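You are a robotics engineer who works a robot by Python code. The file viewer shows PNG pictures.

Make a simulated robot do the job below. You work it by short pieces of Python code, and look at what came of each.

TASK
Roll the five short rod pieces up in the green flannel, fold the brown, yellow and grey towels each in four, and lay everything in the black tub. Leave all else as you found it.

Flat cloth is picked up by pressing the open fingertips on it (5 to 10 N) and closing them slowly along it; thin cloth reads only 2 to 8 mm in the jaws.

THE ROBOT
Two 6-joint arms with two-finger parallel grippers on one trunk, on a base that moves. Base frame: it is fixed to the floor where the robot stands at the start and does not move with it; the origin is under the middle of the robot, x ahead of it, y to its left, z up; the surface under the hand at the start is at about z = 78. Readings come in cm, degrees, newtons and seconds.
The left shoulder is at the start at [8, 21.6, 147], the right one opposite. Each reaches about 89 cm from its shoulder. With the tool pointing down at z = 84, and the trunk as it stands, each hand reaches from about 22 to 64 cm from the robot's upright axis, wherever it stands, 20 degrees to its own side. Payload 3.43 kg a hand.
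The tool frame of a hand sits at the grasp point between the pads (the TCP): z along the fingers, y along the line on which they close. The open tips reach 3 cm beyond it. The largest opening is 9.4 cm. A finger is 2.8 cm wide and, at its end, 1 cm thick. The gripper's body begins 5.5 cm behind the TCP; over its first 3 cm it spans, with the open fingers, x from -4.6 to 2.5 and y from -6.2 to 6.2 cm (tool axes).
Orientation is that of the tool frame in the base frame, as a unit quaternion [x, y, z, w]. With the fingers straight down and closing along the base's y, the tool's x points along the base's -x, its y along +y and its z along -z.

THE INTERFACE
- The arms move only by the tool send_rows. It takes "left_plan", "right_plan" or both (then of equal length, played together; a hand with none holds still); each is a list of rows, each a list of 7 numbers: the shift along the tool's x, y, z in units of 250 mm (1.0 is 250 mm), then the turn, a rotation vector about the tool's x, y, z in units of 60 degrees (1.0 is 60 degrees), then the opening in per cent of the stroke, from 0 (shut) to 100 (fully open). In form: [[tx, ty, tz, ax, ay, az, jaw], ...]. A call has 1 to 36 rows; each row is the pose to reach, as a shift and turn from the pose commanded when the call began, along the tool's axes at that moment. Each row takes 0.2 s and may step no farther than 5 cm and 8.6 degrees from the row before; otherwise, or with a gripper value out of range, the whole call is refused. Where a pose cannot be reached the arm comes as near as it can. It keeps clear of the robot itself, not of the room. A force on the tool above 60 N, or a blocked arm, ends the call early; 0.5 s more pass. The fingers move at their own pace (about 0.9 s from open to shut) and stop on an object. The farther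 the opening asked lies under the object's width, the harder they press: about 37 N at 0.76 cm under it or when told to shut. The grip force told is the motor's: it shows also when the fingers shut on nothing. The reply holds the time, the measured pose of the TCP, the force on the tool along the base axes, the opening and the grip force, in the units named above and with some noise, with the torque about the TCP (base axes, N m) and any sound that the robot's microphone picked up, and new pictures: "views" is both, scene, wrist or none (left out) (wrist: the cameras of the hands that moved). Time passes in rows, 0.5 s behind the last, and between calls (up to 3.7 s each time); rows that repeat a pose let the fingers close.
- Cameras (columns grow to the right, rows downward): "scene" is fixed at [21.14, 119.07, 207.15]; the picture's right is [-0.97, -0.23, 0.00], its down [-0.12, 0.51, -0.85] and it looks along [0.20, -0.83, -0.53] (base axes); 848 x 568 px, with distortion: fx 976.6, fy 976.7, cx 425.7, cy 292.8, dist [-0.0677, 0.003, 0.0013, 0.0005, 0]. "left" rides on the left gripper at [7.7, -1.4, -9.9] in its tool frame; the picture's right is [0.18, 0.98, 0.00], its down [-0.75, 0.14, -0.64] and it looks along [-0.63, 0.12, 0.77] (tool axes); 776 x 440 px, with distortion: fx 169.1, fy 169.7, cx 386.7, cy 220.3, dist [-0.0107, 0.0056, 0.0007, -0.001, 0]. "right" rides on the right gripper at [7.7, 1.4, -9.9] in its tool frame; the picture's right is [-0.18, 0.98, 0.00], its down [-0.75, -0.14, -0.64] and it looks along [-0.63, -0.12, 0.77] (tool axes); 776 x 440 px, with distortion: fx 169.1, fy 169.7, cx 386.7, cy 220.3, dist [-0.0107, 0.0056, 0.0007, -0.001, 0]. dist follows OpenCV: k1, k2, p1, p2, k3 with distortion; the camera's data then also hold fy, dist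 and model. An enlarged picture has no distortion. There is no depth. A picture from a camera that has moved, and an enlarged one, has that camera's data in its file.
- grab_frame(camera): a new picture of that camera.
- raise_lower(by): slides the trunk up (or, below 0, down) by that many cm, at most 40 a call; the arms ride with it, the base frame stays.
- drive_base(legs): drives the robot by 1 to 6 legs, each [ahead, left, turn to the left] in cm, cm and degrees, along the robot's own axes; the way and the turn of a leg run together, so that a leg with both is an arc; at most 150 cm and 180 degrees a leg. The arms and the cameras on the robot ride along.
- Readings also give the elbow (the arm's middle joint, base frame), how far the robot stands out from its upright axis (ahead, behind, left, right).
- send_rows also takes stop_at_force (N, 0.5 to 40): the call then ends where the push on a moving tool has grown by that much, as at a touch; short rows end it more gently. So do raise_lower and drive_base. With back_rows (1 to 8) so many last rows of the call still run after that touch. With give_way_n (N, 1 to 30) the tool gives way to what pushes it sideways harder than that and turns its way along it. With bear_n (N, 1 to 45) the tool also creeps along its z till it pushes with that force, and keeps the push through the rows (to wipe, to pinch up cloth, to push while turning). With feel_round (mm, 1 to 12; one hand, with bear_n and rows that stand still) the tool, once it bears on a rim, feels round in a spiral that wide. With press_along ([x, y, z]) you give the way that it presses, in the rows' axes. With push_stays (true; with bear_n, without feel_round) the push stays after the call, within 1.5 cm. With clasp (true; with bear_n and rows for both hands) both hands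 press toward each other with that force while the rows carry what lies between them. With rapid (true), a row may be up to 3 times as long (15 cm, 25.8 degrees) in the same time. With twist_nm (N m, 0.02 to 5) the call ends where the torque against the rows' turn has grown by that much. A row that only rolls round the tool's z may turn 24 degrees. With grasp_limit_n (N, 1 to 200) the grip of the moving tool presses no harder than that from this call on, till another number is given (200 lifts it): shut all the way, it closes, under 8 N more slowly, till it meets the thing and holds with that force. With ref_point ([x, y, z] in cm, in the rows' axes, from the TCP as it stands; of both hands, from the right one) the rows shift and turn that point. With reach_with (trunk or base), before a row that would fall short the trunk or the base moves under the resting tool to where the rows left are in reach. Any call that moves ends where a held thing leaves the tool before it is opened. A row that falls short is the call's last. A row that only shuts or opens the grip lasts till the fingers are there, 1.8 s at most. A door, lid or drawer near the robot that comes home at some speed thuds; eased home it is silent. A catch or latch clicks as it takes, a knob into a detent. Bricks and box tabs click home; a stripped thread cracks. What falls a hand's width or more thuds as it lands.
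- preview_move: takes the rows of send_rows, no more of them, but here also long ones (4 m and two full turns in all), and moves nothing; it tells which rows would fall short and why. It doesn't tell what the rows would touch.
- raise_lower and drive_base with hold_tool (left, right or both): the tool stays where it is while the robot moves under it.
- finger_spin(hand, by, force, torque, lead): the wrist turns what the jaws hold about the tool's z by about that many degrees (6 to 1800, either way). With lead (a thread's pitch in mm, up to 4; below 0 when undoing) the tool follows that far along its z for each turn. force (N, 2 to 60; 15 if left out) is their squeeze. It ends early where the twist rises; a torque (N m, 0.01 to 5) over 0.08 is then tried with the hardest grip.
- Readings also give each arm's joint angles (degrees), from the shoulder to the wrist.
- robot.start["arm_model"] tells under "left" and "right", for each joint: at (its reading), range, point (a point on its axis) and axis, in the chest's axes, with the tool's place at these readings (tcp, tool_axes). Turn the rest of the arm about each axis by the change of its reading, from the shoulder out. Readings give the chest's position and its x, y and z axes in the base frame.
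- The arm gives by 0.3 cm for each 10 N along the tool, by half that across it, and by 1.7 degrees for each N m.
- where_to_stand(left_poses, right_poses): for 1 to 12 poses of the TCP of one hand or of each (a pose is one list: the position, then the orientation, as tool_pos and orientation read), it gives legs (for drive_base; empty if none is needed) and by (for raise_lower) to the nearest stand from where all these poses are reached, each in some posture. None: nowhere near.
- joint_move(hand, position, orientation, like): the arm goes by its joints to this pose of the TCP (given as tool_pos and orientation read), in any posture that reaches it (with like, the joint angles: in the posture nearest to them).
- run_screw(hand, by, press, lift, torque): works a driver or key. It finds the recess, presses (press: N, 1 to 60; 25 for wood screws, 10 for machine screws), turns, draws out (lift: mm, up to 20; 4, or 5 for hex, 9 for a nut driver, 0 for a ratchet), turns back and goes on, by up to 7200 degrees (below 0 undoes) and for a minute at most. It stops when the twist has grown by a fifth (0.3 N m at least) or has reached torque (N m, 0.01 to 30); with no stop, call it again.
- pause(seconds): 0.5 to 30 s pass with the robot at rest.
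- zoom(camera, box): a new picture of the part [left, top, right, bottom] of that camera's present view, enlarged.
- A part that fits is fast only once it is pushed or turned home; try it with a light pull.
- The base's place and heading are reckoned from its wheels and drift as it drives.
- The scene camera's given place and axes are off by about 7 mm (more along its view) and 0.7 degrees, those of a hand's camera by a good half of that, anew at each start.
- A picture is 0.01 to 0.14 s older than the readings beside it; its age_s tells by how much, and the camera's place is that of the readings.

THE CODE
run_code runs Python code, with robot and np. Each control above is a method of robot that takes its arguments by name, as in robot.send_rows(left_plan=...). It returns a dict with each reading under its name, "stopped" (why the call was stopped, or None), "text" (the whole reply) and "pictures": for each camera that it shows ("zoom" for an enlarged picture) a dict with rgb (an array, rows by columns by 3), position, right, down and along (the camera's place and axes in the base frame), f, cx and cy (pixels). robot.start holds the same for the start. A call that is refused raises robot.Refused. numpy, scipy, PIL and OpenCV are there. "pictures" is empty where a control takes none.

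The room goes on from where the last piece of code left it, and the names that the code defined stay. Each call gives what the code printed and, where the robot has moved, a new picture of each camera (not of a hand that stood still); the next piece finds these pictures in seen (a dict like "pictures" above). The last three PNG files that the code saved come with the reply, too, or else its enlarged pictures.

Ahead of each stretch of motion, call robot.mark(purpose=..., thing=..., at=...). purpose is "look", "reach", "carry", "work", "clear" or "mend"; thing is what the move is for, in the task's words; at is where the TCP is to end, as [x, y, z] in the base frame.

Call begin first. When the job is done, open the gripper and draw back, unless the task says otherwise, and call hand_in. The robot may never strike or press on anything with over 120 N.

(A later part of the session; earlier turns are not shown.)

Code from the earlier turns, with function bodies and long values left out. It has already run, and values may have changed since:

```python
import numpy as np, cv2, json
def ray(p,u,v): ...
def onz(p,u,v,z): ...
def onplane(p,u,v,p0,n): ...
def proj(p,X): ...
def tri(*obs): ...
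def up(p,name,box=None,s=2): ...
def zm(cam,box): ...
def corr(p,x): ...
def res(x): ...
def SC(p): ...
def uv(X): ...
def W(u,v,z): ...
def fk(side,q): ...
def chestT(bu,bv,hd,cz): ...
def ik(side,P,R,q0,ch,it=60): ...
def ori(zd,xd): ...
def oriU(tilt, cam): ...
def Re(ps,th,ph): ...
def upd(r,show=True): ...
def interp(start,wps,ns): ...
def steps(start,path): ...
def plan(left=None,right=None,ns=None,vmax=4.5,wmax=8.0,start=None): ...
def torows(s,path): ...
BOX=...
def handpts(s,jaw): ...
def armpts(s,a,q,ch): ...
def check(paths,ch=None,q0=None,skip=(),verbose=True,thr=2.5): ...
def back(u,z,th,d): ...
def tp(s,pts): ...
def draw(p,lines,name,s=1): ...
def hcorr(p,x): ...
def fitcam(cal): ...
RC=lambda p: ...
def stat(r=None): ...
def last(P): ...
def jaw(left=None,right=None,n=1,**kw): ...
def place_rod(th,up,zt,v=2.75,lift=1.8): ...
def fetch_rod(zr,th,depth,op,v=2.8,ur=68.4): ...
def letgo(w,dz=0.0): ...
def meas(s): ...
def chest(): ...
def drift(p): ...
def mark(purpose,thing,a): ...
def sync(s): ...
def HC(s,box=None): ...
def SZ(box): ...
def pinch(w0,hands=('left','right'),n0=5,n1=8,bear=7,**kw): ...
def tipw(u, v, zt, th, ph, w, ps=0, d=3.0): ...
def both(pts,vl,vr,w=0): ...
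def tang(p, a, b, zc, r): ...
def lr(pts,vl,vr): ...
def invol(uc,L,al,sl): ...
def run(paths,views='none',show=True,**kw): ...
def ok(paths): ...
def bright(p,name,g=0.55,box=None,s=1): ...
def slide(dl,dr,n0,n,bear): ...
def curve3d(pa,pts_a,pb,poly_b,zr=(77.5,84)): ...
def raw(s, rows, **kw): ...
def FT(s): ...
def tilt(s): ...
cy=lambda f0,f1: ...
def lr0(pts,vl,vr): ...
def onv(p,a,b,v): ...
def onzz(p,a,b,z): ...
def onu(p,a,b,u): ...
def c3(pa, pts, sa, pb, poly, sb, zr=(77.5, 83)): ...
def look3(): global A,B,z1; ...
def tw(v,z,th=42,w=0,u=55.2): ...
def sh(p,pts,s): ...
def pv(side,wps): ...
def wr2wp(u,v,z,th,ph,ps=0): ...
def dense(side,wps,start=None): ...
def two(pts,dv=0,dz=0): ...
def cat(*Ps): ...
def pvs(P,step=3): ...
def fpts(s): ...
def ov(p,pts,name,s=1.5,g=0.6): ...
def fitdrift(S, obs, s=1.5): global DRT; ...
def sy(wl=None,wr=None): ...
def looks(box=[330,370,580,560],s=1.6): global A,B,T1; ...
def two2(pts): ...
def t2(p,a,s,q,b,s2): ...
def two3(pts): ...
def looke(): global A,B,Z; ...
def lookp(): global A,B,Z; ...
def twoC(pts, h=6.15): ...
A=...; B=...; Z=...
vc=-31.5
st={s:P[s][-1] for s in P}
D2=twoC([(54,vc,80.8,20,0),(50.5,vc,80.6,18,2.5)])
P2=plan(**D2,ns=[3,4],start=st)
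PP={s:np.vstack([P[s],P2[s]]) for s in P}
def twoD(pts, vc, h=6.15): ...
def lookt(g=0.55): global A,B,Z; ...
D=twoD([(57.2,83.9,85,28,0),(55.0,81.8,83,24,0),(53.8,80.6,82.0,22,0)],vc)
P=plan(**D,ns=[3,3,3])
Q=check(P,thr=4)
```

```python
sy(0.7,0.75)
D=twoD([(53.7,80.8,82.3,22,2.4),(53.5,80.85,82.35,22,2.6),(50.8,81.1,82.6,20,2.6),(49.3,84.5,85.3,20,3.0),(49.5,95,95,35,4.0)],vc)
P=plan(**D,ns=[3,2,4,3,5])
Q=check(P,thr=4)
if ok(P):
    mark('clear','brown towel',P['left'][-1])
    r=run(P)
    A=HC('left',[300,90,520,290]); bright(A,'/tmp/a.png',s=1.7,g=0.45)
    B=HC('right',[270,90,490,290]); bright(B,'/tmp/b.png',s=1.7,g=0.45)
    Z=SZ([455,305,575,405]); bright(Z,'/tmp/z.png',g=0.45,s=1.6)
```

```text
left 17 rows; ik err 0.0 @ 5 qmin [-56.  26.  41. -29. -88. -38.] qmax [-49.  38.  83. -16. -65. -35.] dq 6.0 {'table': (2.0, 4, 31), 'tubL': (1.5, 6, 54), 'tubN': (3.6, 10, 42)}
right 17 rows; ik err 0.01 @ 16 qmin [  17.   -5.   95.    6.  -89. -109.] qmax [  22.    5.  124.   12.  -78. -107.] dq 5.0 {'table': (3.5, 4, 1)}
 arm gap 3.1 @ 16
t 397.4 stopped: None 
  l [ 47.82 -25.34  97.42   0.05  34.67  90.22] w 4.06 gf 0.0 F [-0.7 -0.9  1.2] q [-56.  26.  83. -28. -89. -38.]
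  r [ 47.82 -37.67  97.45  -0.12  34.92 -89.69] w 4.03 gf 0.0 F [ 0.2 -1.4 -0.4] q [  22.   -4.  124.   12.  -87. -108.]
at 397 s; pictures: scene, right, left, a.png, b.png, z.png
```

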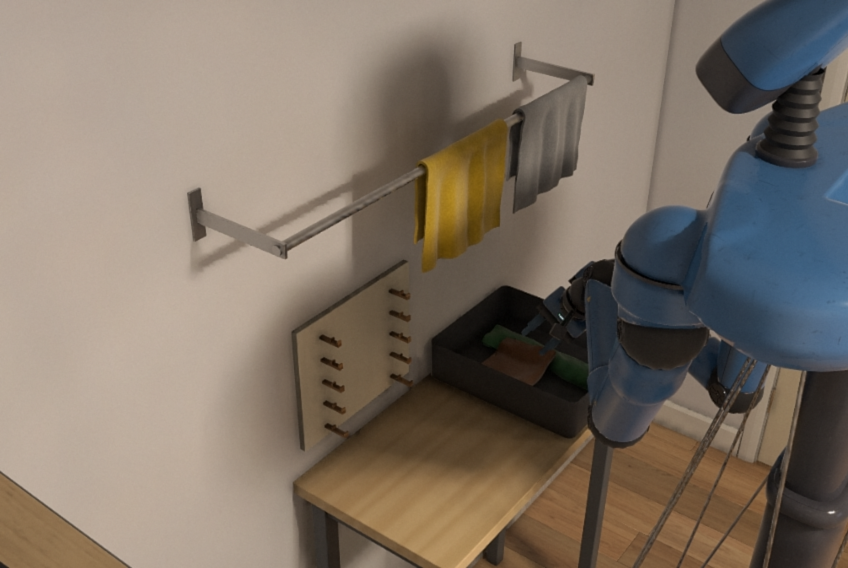

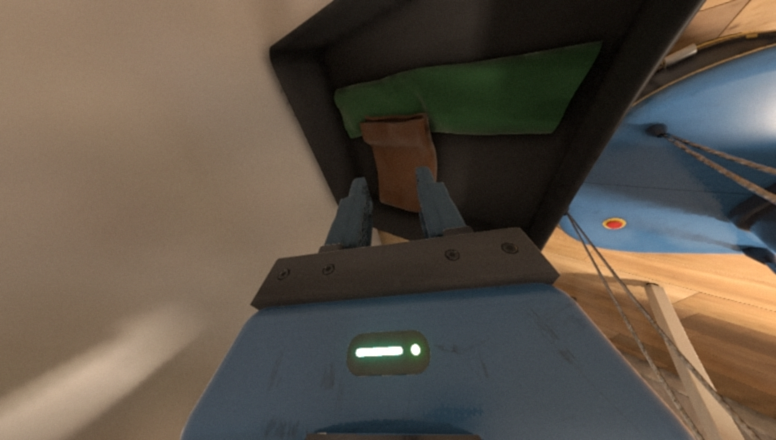

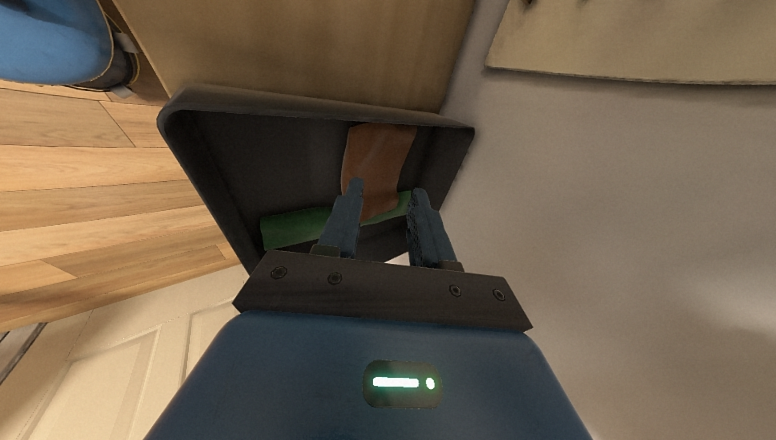

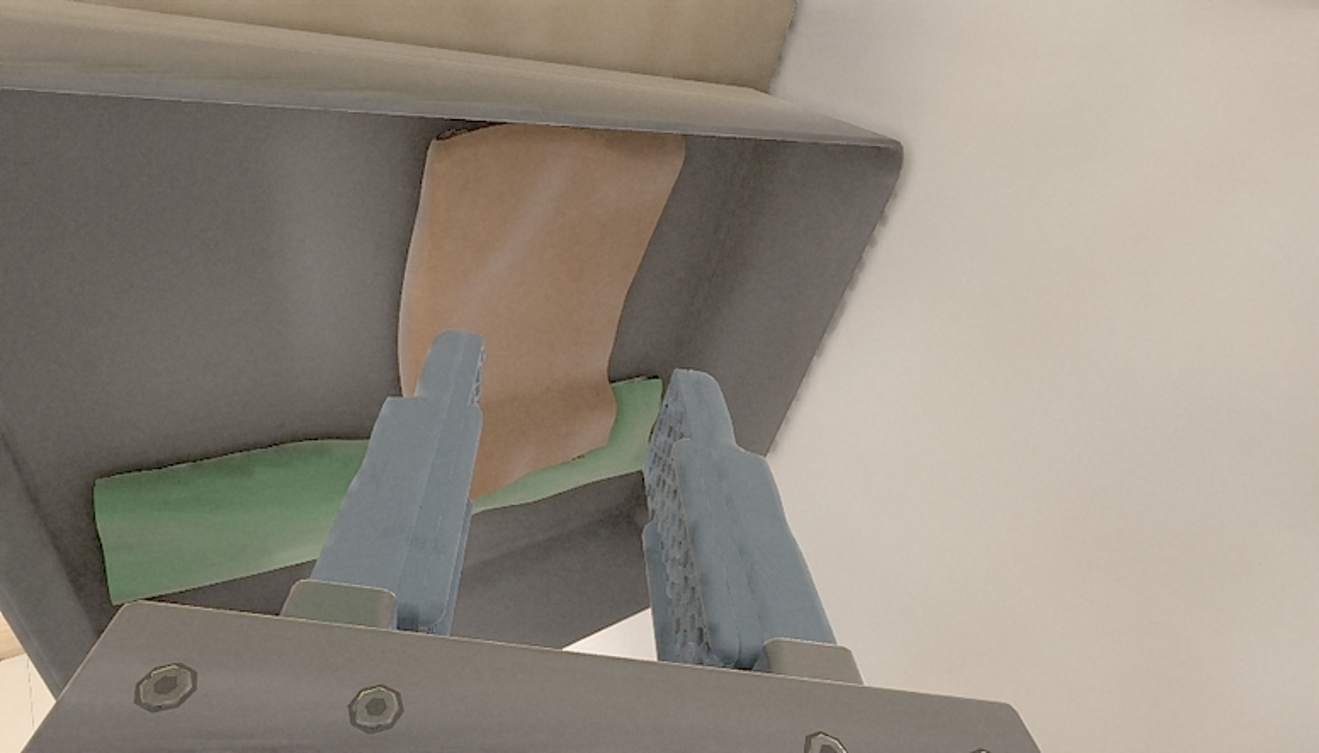

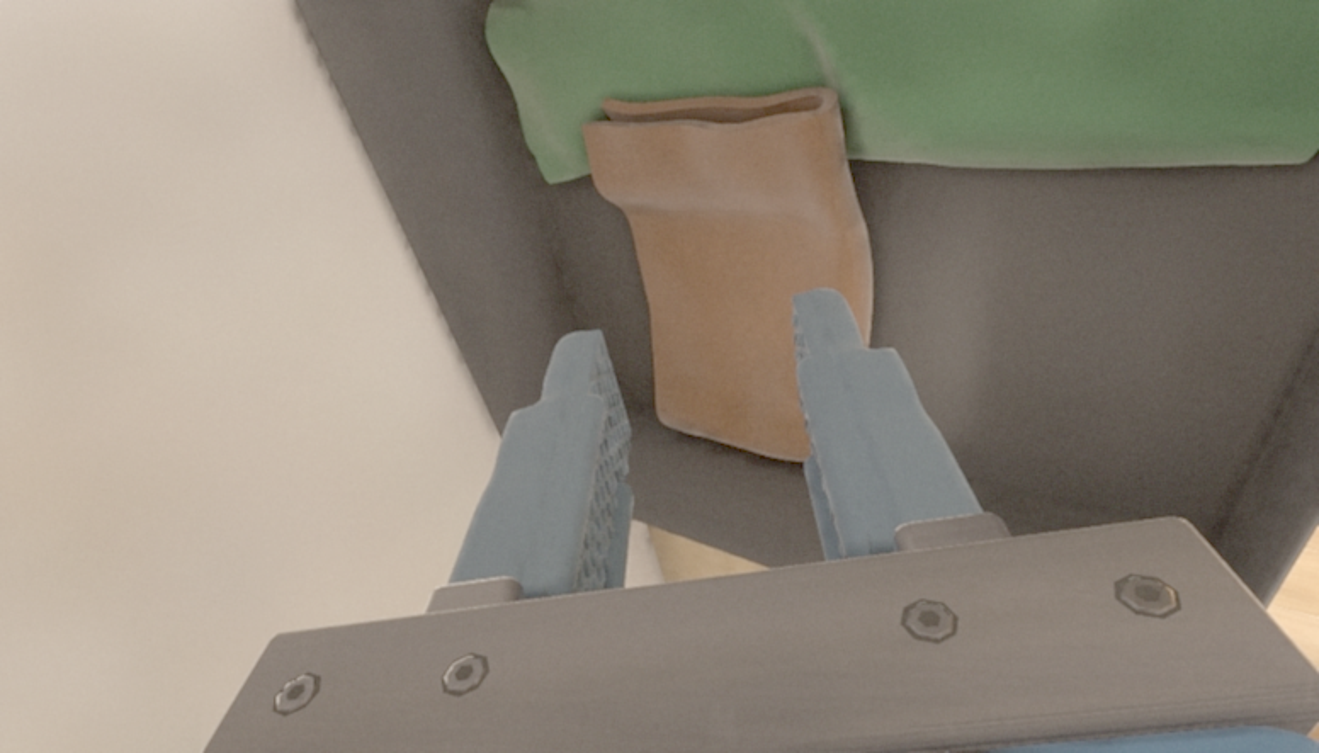

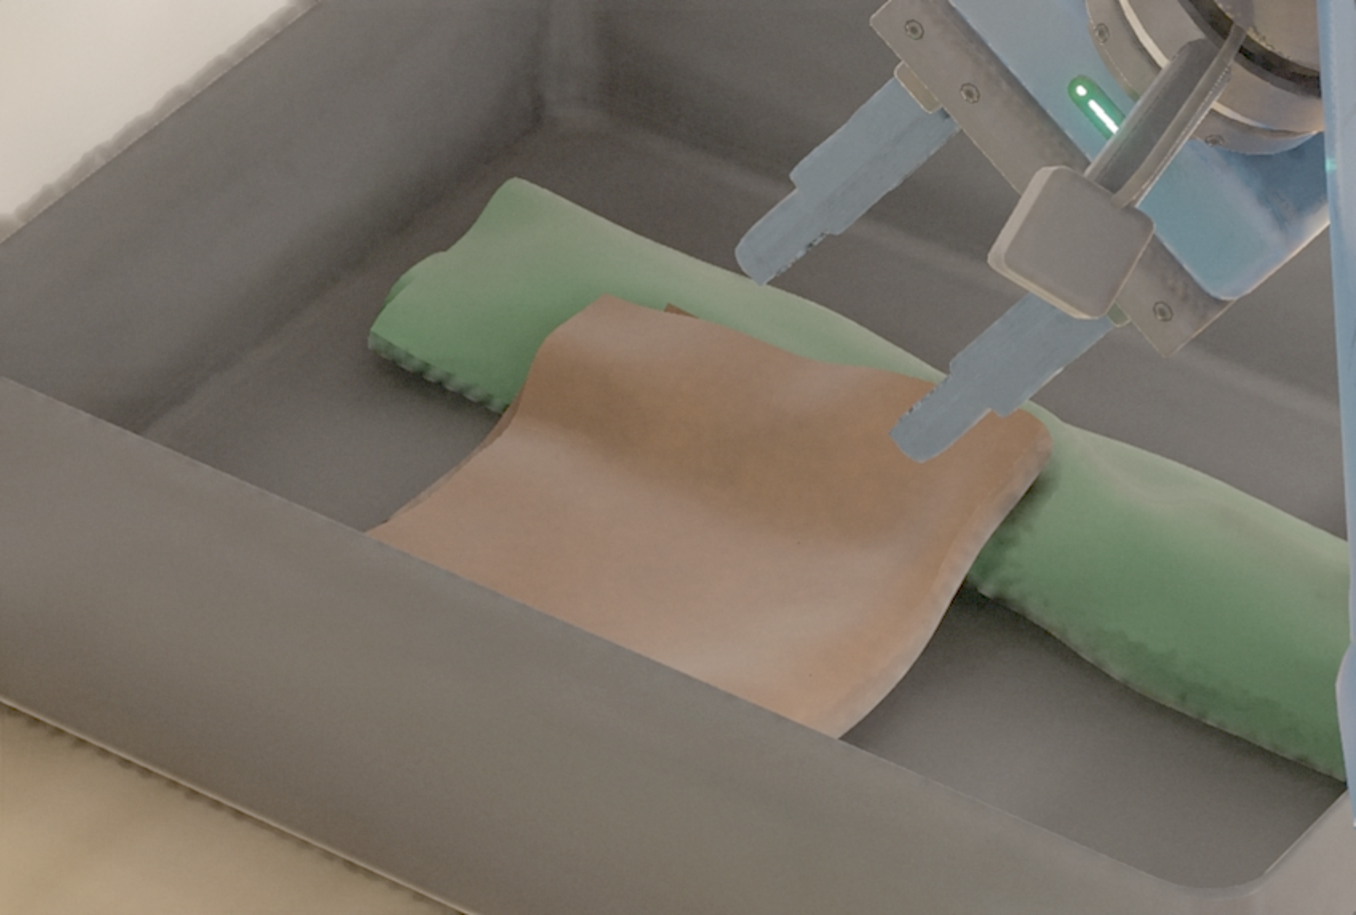

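```python
print('far hem corner',t2(Z,(607,297),1.6,B,(585,125),1.7),t2(A,(607,445),1.7,B,(585,125),1.7))
print('near hem corner',t2(Z,(1045,428),1.6,B,(832,100),1.7))
print('far left',t2(A,(686,148),1.7,B,(658,418),1.7))
print('near left',[onzz(A,432/1.7,142/1.7,z).round(1) for z in (79.5,80.5,81.5)])
PADB=dict(A=A,B=B,Z=Z)
Y=SZ([400,105,530,285]); bright(Y,'/tmp/y.png',g=0.7,s=1.8)
vc=-7
sy(4,4)
D=two([(48.5,-22,101,55,4.5,7),(49,-11,109,90,4.8,8.5),(51,vc,118.5,135,5,9)])
P=plan(**D,ns=[4,5,7]); Q=check(P,thr=3); print(pvs(P,2))
```

```text
far hem corner (array([ 64.62, -39.82,  81.62]), [0.08, 0.08]) (array([ 64.4 , -39.86,  81.86]), [0.09, 0.09])
near hem corner (array([ 52.25, -40.13,  82.83]), [0.18, 0.18])
far left (array([ 65.32, -23.26,  81.03]), [0.02, 0.02])
near left [array([ 53.2, -23.9,  79.5]), array([ 52.7, -23.6,  80.5]), array([ 52.2, -23.4,  81.5])]
left 17 rows; ik err 0.01 @ 11 qmin [ -57.  -16.   87. -151.  -89.  -42.] qmax [-29.  24. 124. -30. -39.  47.] dq 14.0 {}
right 17 rows; ik err 0.01 @ 4 qmin [ -24.  -26.  108. -157.  -85. -107.] qmax [ 20.  -6. 138.  12. -24.  57.] dq 23.0 {}
 arm gap 3.3 @ 0
('every row is in reach', [1, 3, 5, 7, 9, 11, 13, 15, 16])
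at 397 s; pictures: scene, y.png
```

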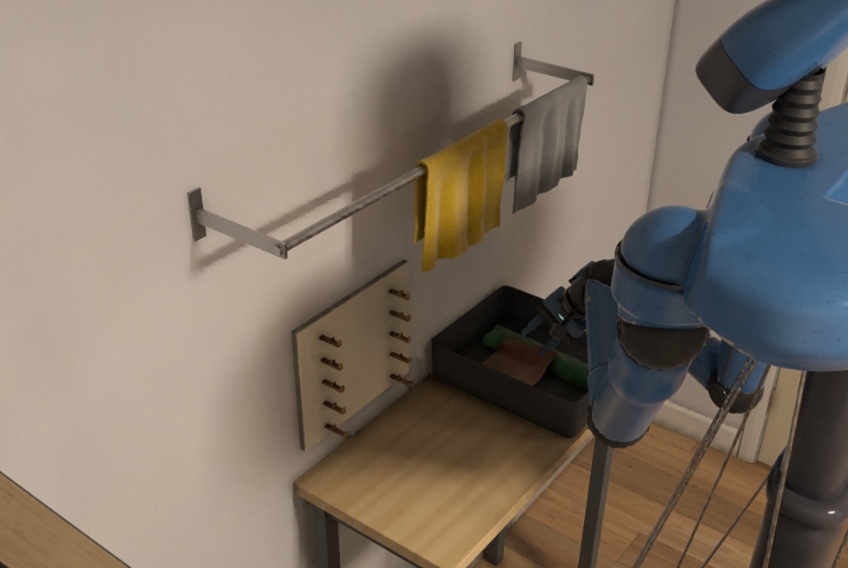

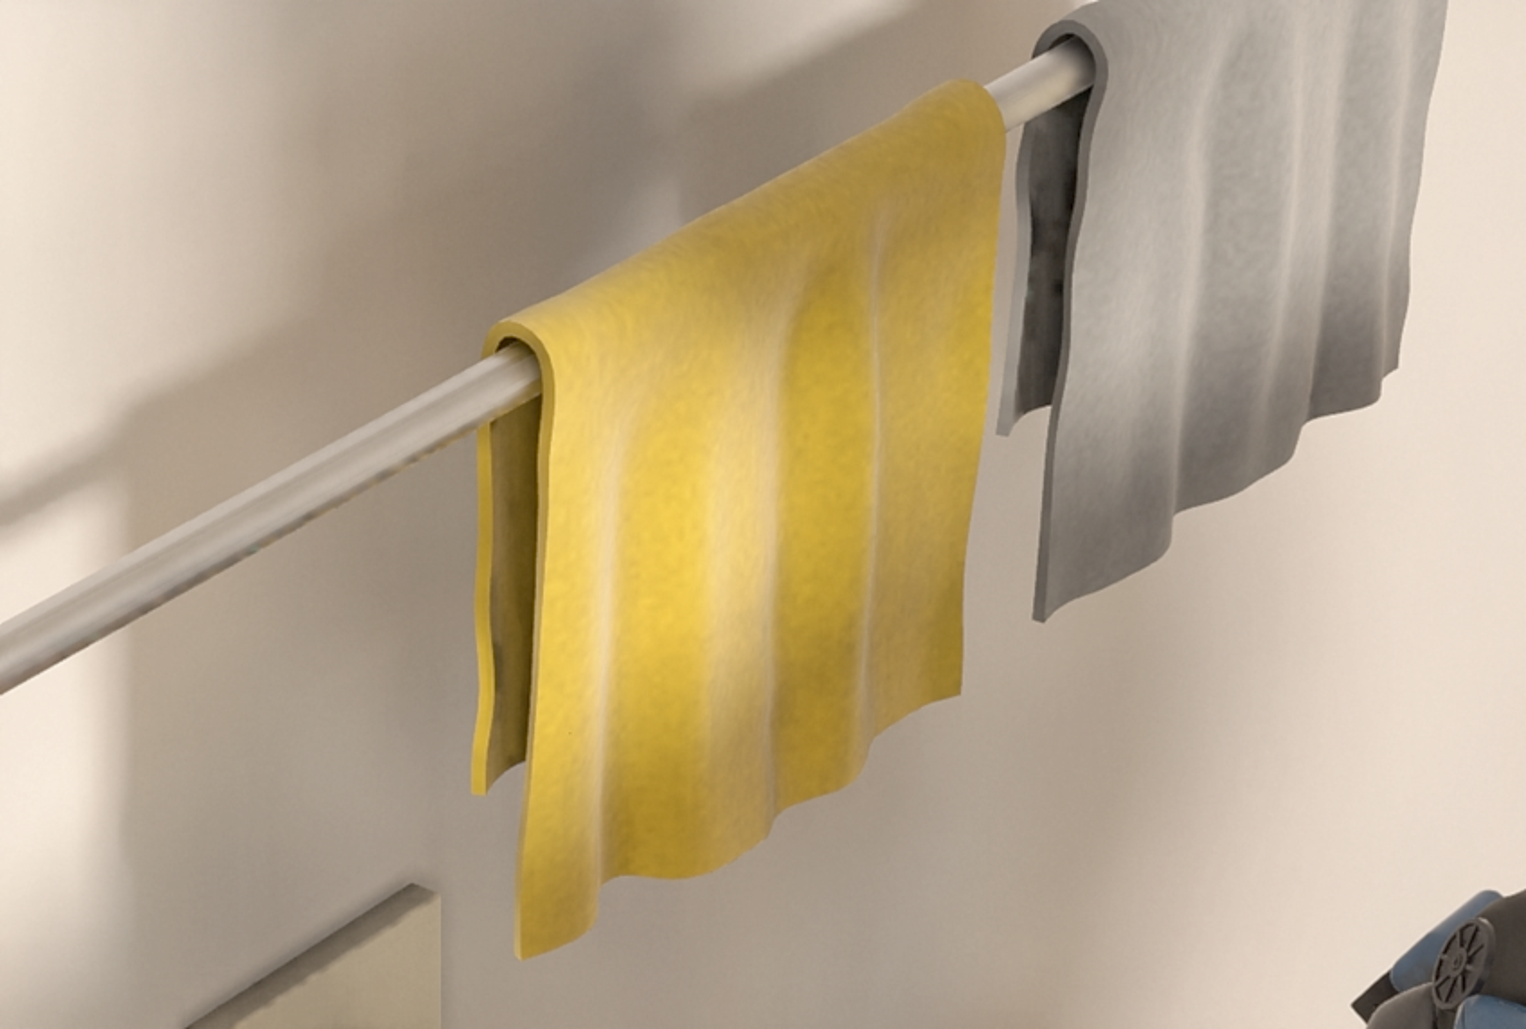

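```python
D=two([(48.5,-18,99,47,4.3,7.3),(48.5,-8.5,104,68,4.6,8.8),(51,vc,118.3,135,5,9)])
P=plan(**D,ns=[4,4,10]); Q=check(P,thr=3)
if ok(P):
    mark('reach','yellow towel',P['left'][-1])
    r=run(P)
    A=HC('left'); bright(A,'/tmp/a.png',s=1.7,g=0.7)
    B=HC('right'); bright(B,'/tmp/b.png',s=1.7,g=0.7)
    Y=SZ([400,170,550,320]); bright(Y,'/tmp/y.png',g=0.7,s=1.8)
```

```text
left 21 rows; ik err 0.01 @ 13 qmin [ -56.  -18.   86. -151.  -90.  -51.] qmax [-29.  25. 131. -29. -36.  48.] dq 15.0 {}
right 21 rows; ik err 0.01 @ 11 qmin [ -29.  -24.  108. -157.  -86. -107.] qmax [ 20.  -5. 137.  12. -27.  57.] dq 19.0 {}
 arm gap 3.2 @ 0
t 401.8 stopped: None 
  l [ 48.86   2.05 116.18  -0.   134.87  89.64] w 4.97 gf 0.0 F [-2.5  2.2  0.3] q [ -29.   -9.  106. -151.  -46.   48.]
  r [ 48.86 -15.91 116.08   0.04 134.9  -90.06] w 4.94 gf 0.1 F [ 3.9 -1.1  1.1] q [ -22.  -12.  108. -157.  -43.   57.]
at 402 s; pictures: scene, right, left, a.png, b.png, y.png
```

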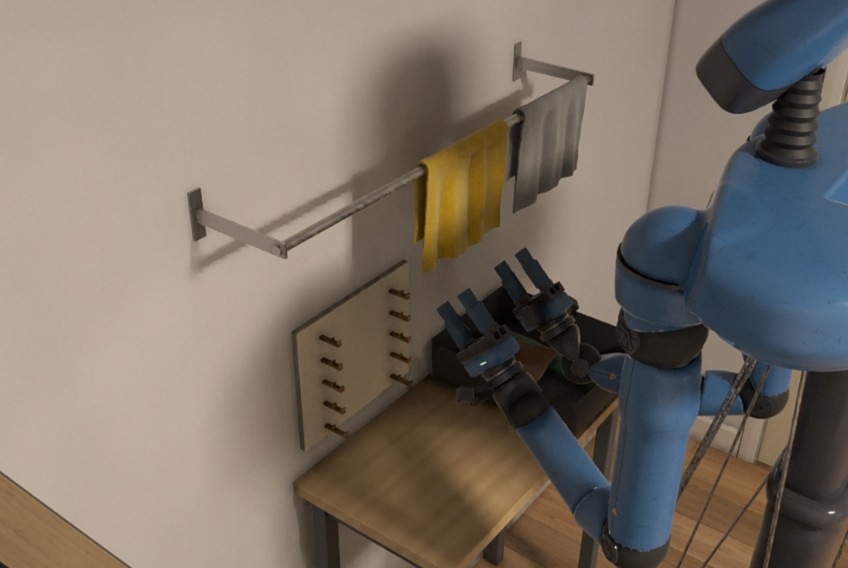

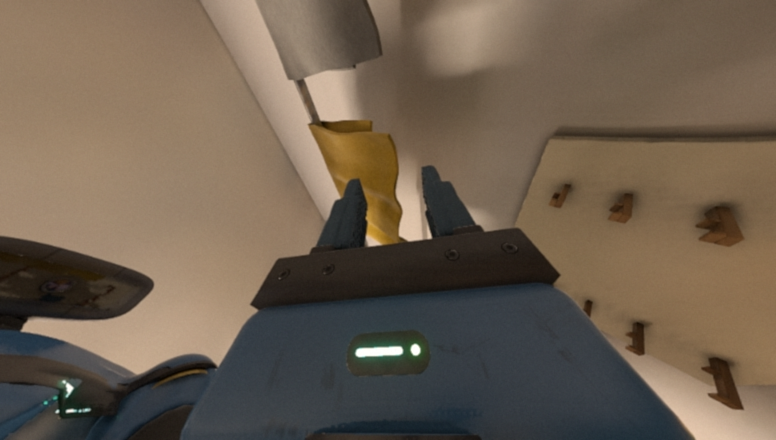

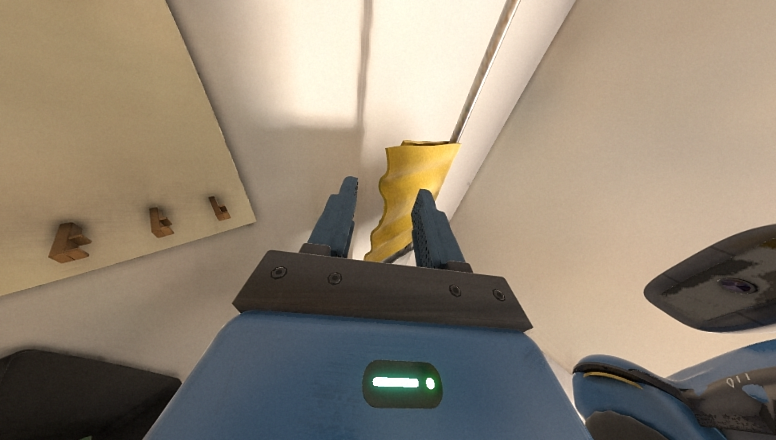

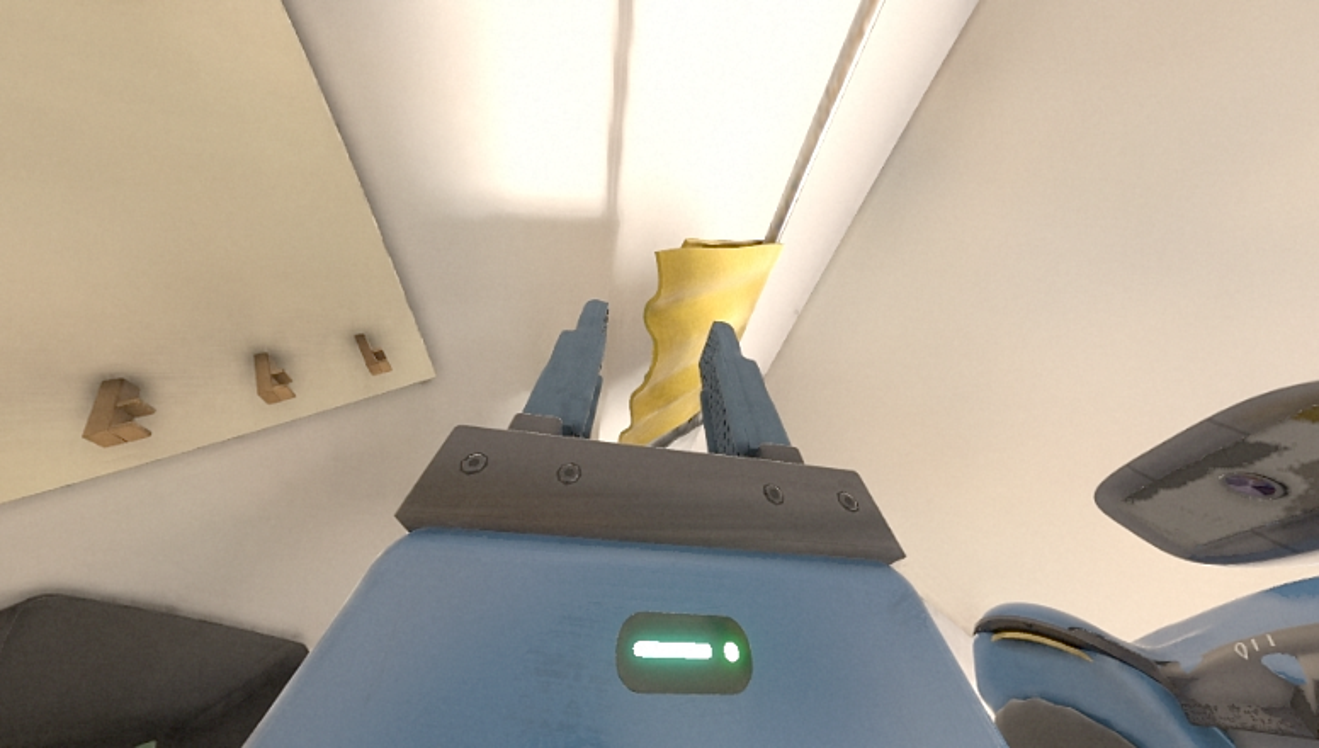

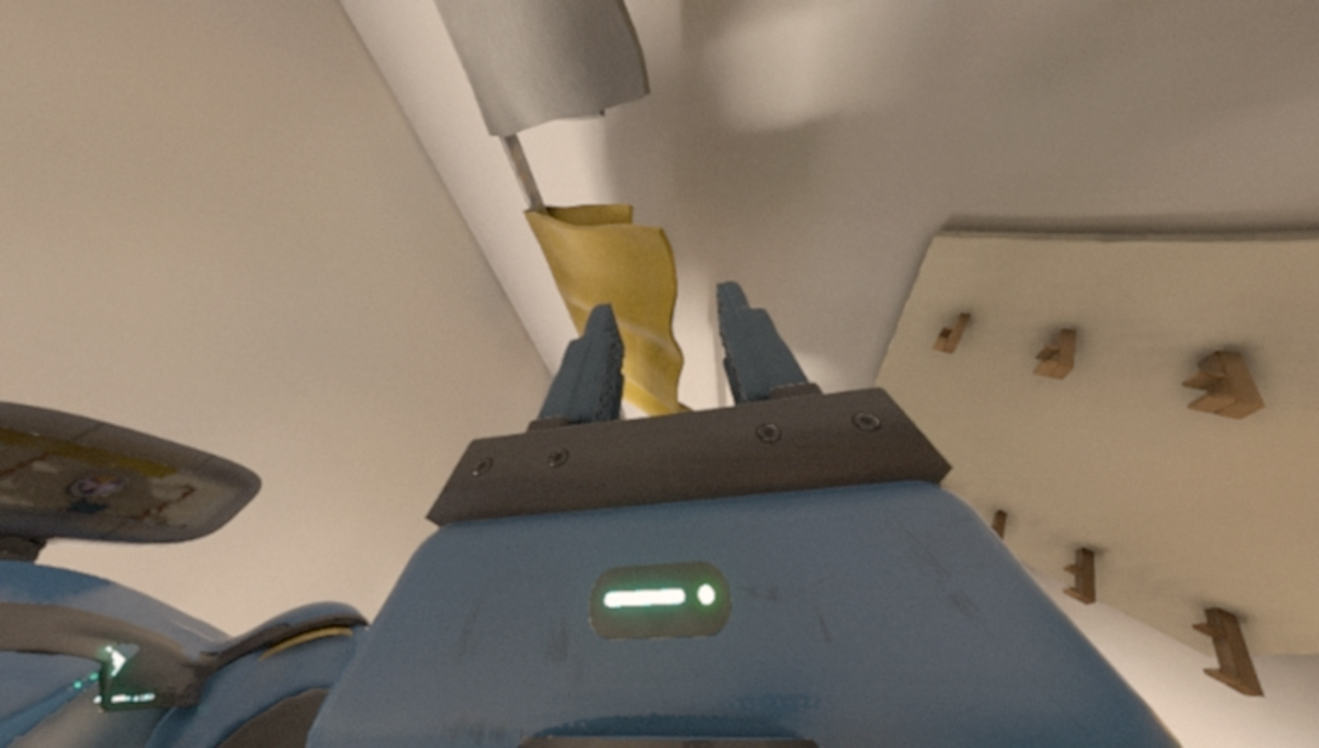

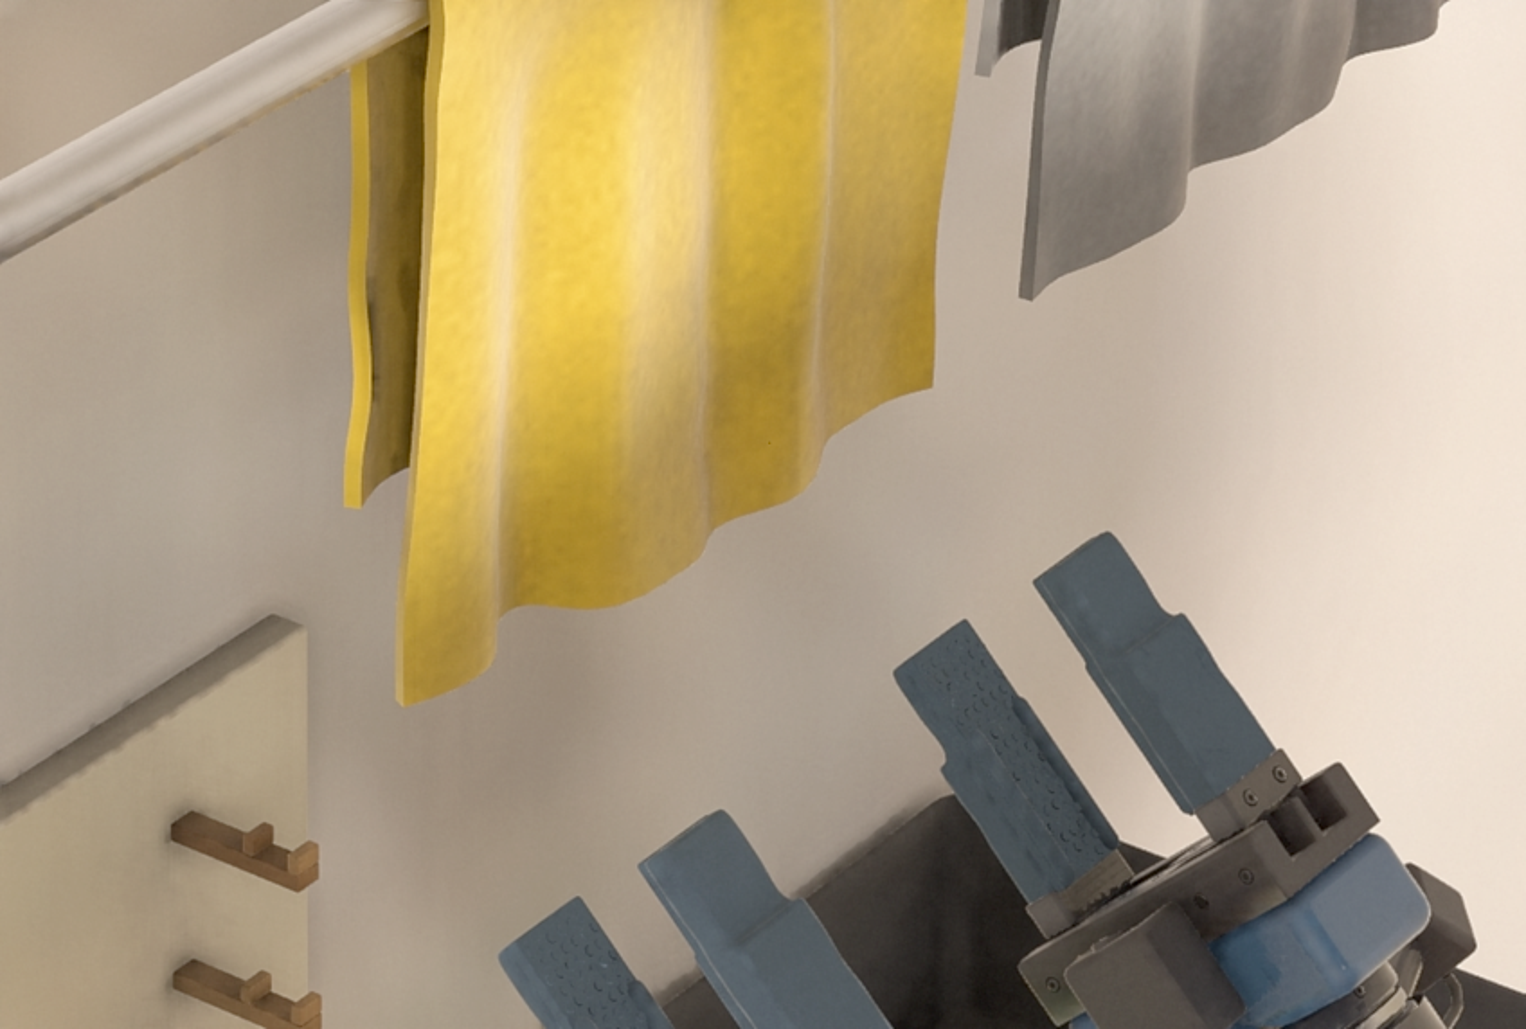

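```python
print('L corner',t2(Y,(402,704),1.8,A,(656,252),1.7))
print('R corner',t2(Y,(933,387),1.8,B,(663,229),1.7))
print('L back',t2(Y,(353,507),1.8,A,(685,240),1.7))
print('grey L',t2(Y,(1027,299),1.8,B,(649,93),1.7))
polyL=[(402,704),(450,688),(490,668),(497,625),(520,606),(590,608),(650,593),(700,555)]
print(c3(A,[(658,270),(658,290),(646,308),(645,320)],1.7,Y,polyL,1.8,zr=(120,126)))
polyR=[(933,387),(900,395),(860,415),(828,440),(810,485),(770,510)]
print(c3(B,[(672,255),(676,280),(672,315),(680,355)],1.7,Y,polyR,1.8,zr=(120,126)))
```

```text
L corner (array([ 55.92,   4.04, 122.61]), [0.0, 0.0])
R corner (array([ 55.2 , -18.57, 122.15]), [0.08, 0.08])
L back (array([ 57.6 ,   3.94, 127.53]), [0.03, 0.03])
grey L (array([ 55.91, -24.44, 122.25]), [0.0, 0.0])
[(array([ 55.51,   3.01, 122.67]), np.float64(0.4)), (array([ 55.2 ,   1.73, 122.7 ]), np.float64(0.2)), (array([ 56.11,  -0.13, 122.82]), np.float64(0.2)), (array([ 56.1 ,  -1.18, 122.94]), np.float64(0.4))]
[(array([ 55.74, -16.79, 122.19]), np.float64(0.1)), (array([ 55.77, -15.1 , 122.19]), np.float64(0.0)), (array([ 54.96, -12.78, 122.31]), np.float64(0.4)), (array([ 54.66,  -9.52, 121.86]), np.float64(15.4))]
at 402 s; pictures: none, as the robot has not moved
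```

```python
sy(5,5)
vL,vR=1.55,-16.05
D=two3([(53.6,53.8,122.9,122.4,135,4.8),(55.4,55.7,125.0,124.5,135,4.6),(55.4,55.7,125.0,124.5,135,0)])
P=plan(**D,ns=[3,3,6]); Q=check(P,skip=('yellow',),thr=3)
if ok(P):
    mark('reach','yellow towel',P['left'][-1])
    r=run(P)
    A=HC('left',[300,90,500,260]); bright(A,'/tmp/a.png',s=1.3,g=0.7)
    B=HC('right',[280,80,480,250]); bright(B,'/tmp/b.png',s=1.3,g=0.6)
    Y=SZ([400,170,550,320]); bright(Y,'/tmp/y.png',g=0.7,s=1.5)
```

```text
left 12 rows; ik err 0.0 @ 5 qmin [ -29.   -8.  107. -151.  -44.   42.] qmax [ -26.   -1.  110. -146.  -34.   47.] dq 3.0 {}
right 12 rows; ik err 0.0 @ 5 qmin [ -21.  -11.  109. -157.  -41.   54.] qmax [ -19.   -4.  112. -154.  -31.   57.] dq 3.0 {}
 arm gap 8.4 @ 2
t 415.5 stopped: None 
  l [ 53.32   1.54 122.89   0.43 135.24  89.86] w 0.42 gf 5.5 F [-2.   2.   0.2] q [ -26.   -1.  110. -146.  -35.   42.]
  r [ 53.6  -16.03 122.46   0.04 134.9  -90.06] w 0.42 gf 5.5 F [ 2.6 -1.6  1.2] q [ -19.   -4.  112. -154.  -31.   54.]
at 416 s; pictures: scene, right, left, a.png, b.png, y.png
```

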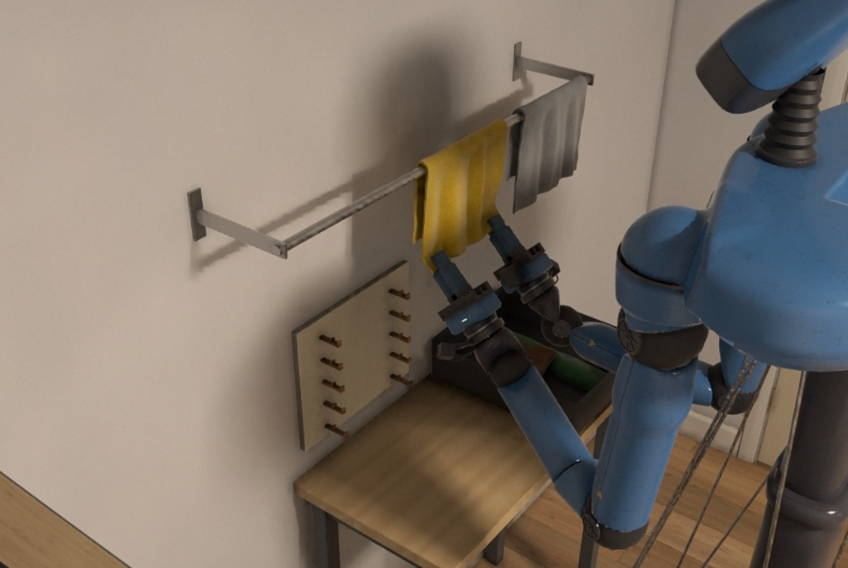

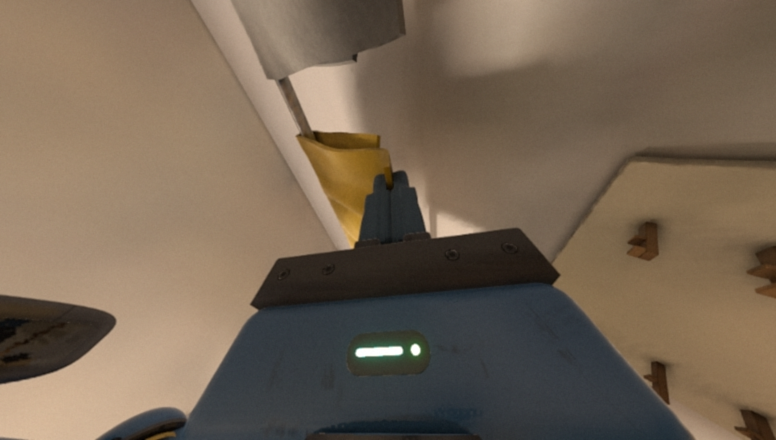

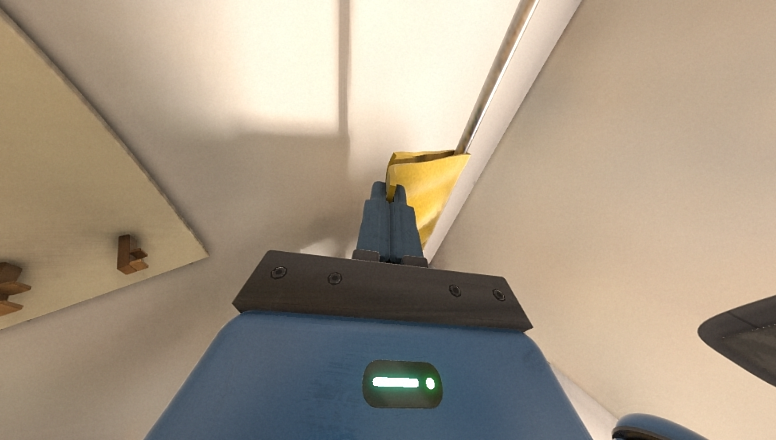

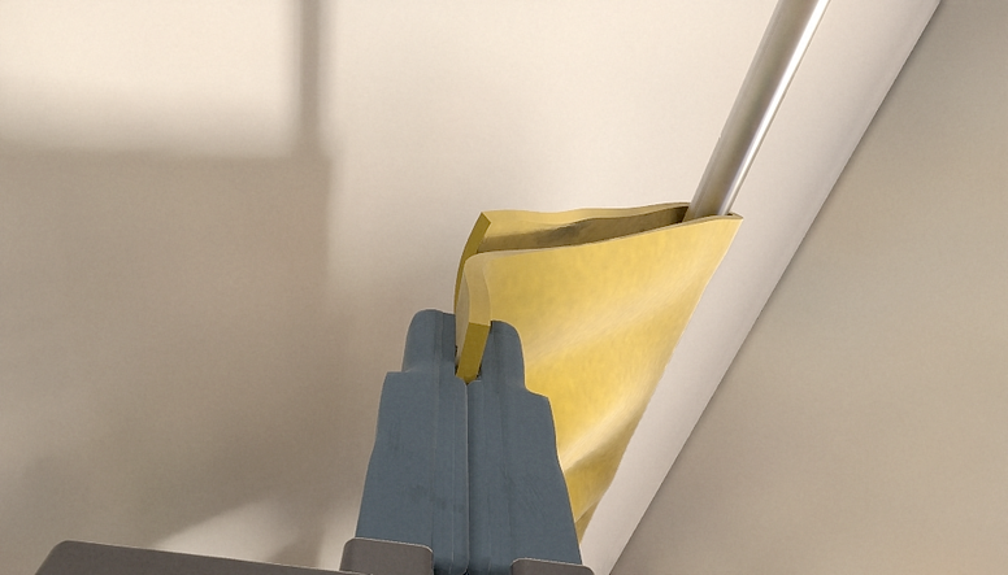

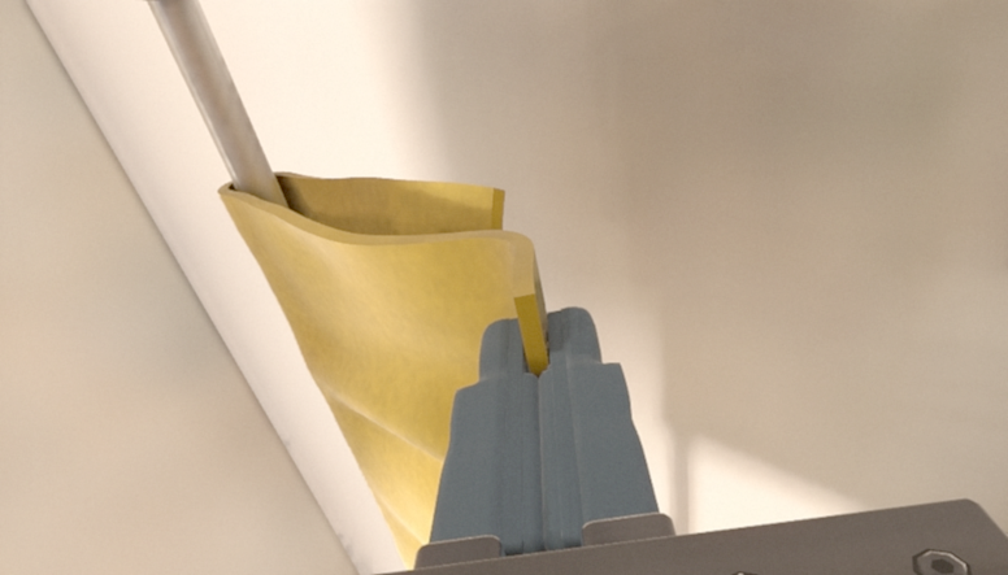

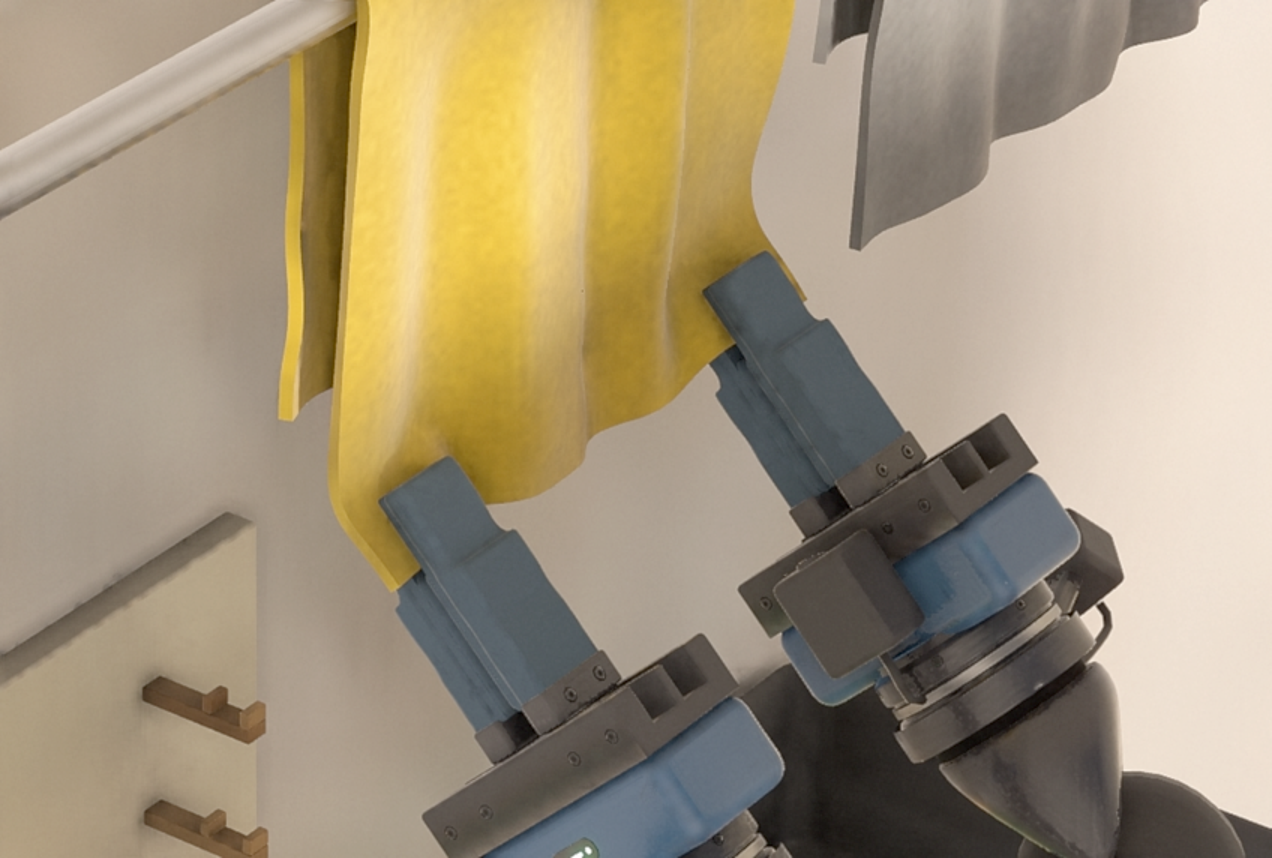

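```python
sy(0,0)
BOX.pop('yellow',None)
D=two([(51,-7,122,126,0,8.9),(47,-6.3,118,110,0,9.1),(44.3,-5.2,114,92,0,9.3)])
P=plan(**D,ns=[3,3,4]); Q=check(P,thr=3); print(pvs(P,1))
st={s:P[s][-1] for s in P}
for v0 in (0.3,-1.5,-3):
    D2=two([(43.4,v0,112.4,88,0,9.35),(43.6,v0,111.2,87,0,9.4),(46.6,v0,109.9,82,0,9.4),(51,v0,106.5,70,0,9.4),(56.5,v0,101.2,58,0,9.4),(61,v0,96.6,48,0,9.4)])
    P2=plan(**D2,ns=[5,2,2,3,3,3],start=st); check(P2,q0={s:Q[s][-1] for s in Q},thr=3)
    PP={s:np.vstack([P[s],P2[s]]) for s in P}; print(v0,pvs(PP,1)[0])
```

```text
left 10 rows; ik err 0.0 @ 7 qmin [ -45.  -26.  111. -143.  -48.  -30.] qmax [-27.  -3. 140. -70. -33.  39.] dq 11.0 {}
right 10 rows; ik err 0.0 @ 3 qmin [ -43.  -27.  114. -151.  -47.  -31.] qmax [-19.  -6. 140. -69. -27.  51.] dq 14.0 {}
 arm gap 8.3 @ 0
('every row is in reach', [0, 1, 2, 3, 4, 5, 6, 7, 8, 9])
left 18 rows; ik err 0.0 @ 6 qmin [-43. -34. 112. -69. -68. -79.] qmax [-11.   3. 144.  -9. -36. -31.] dq 10.0 {}
right 18 rows; ik err 0.01 @ 6 qmin [-56. -26. 106. -72. -70. -65.] qmax [-26.   9. 140. -20. -48. -30.] dq 6.0 {}
 arm gap 9.4 @ 0
0.3 every row is in reach
left 18 rows; ik err 0.01 @ 0 qmin [-44. -32. 111. -70. -68. -76.] qmax [-14.   4. 143. -11. -42. -30.] dq 9.0 {}
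right 18 rows; ik err 0.01 @ 4 qmin [-53. -27. 107. -70. -70. -67.] qmax [-24.   7. 140. -18. -48. -30.] dq 7.0 {}
 arm gap 9.4 @ 0
-1.5 every row is in reach
left 18 rows; ik err 0.01 @ 4 qmin [-44. -31. 110. -70. -69. -74.] qmax [-16.   5. 142. -13. -45. -30.] dq 9.0 {}
right 18 rows; ik err 0.01 @ 6 qmin [-50. -27. 108. -69. -70. -69.] qmax [-22.   7. 140. -17. -48. -31.] dq 7.0 {}
 arm gap 9.4 @ 0
-3 every row is in reach
at 416 s; pictures: scene
```

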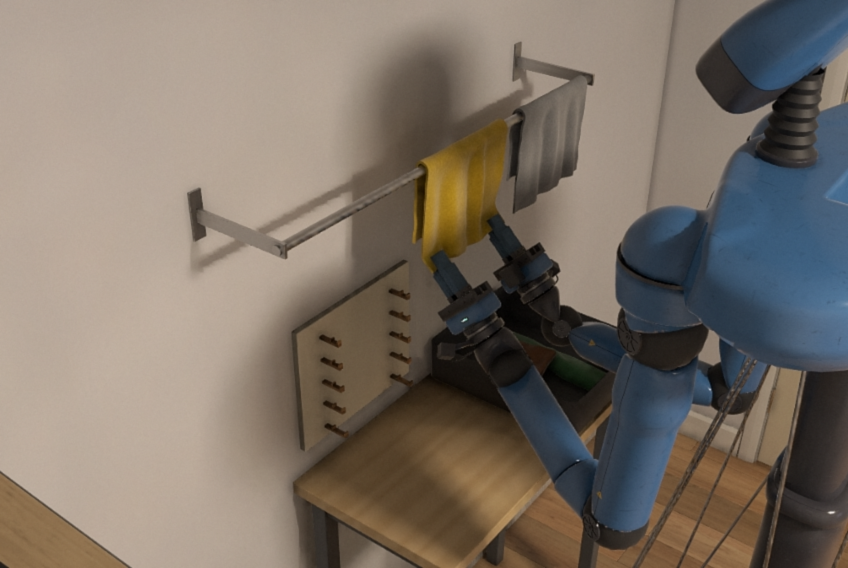

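```python
mark('carry','yellow towel',P['left'][-1])
r=run(P)
A=HC('left'); bright(A,'/tmp/a.png',s=1.3,g=0.7)
B=HC('right'); bright(B,'/tmp/b.png',s=1.3,g=0.6)
Y=SZ([390,270,640,520]); bright(Y,'/tmp/y.png',g=0.6,s=1.6)
```

```text
t 418.1 stopped: None 
  l [ 41.3    4.17 113.85  -0.2   91.98  90.08] w 0.39 gf 5.4 F [-2.8  0.8  2.9] q [-44. -26. 140. -70. -48. -30.]
  r [ 41.27 -14.53 113.78   0.2   92.01 -90.33] w 0.42 gf 4.6 F [ 1.8 -2.3  1. ] q [-43. -27. 140. -70. -46. -30.]
at 419 s; pictures: scene, right, left, a.png, b.png, y.png
```

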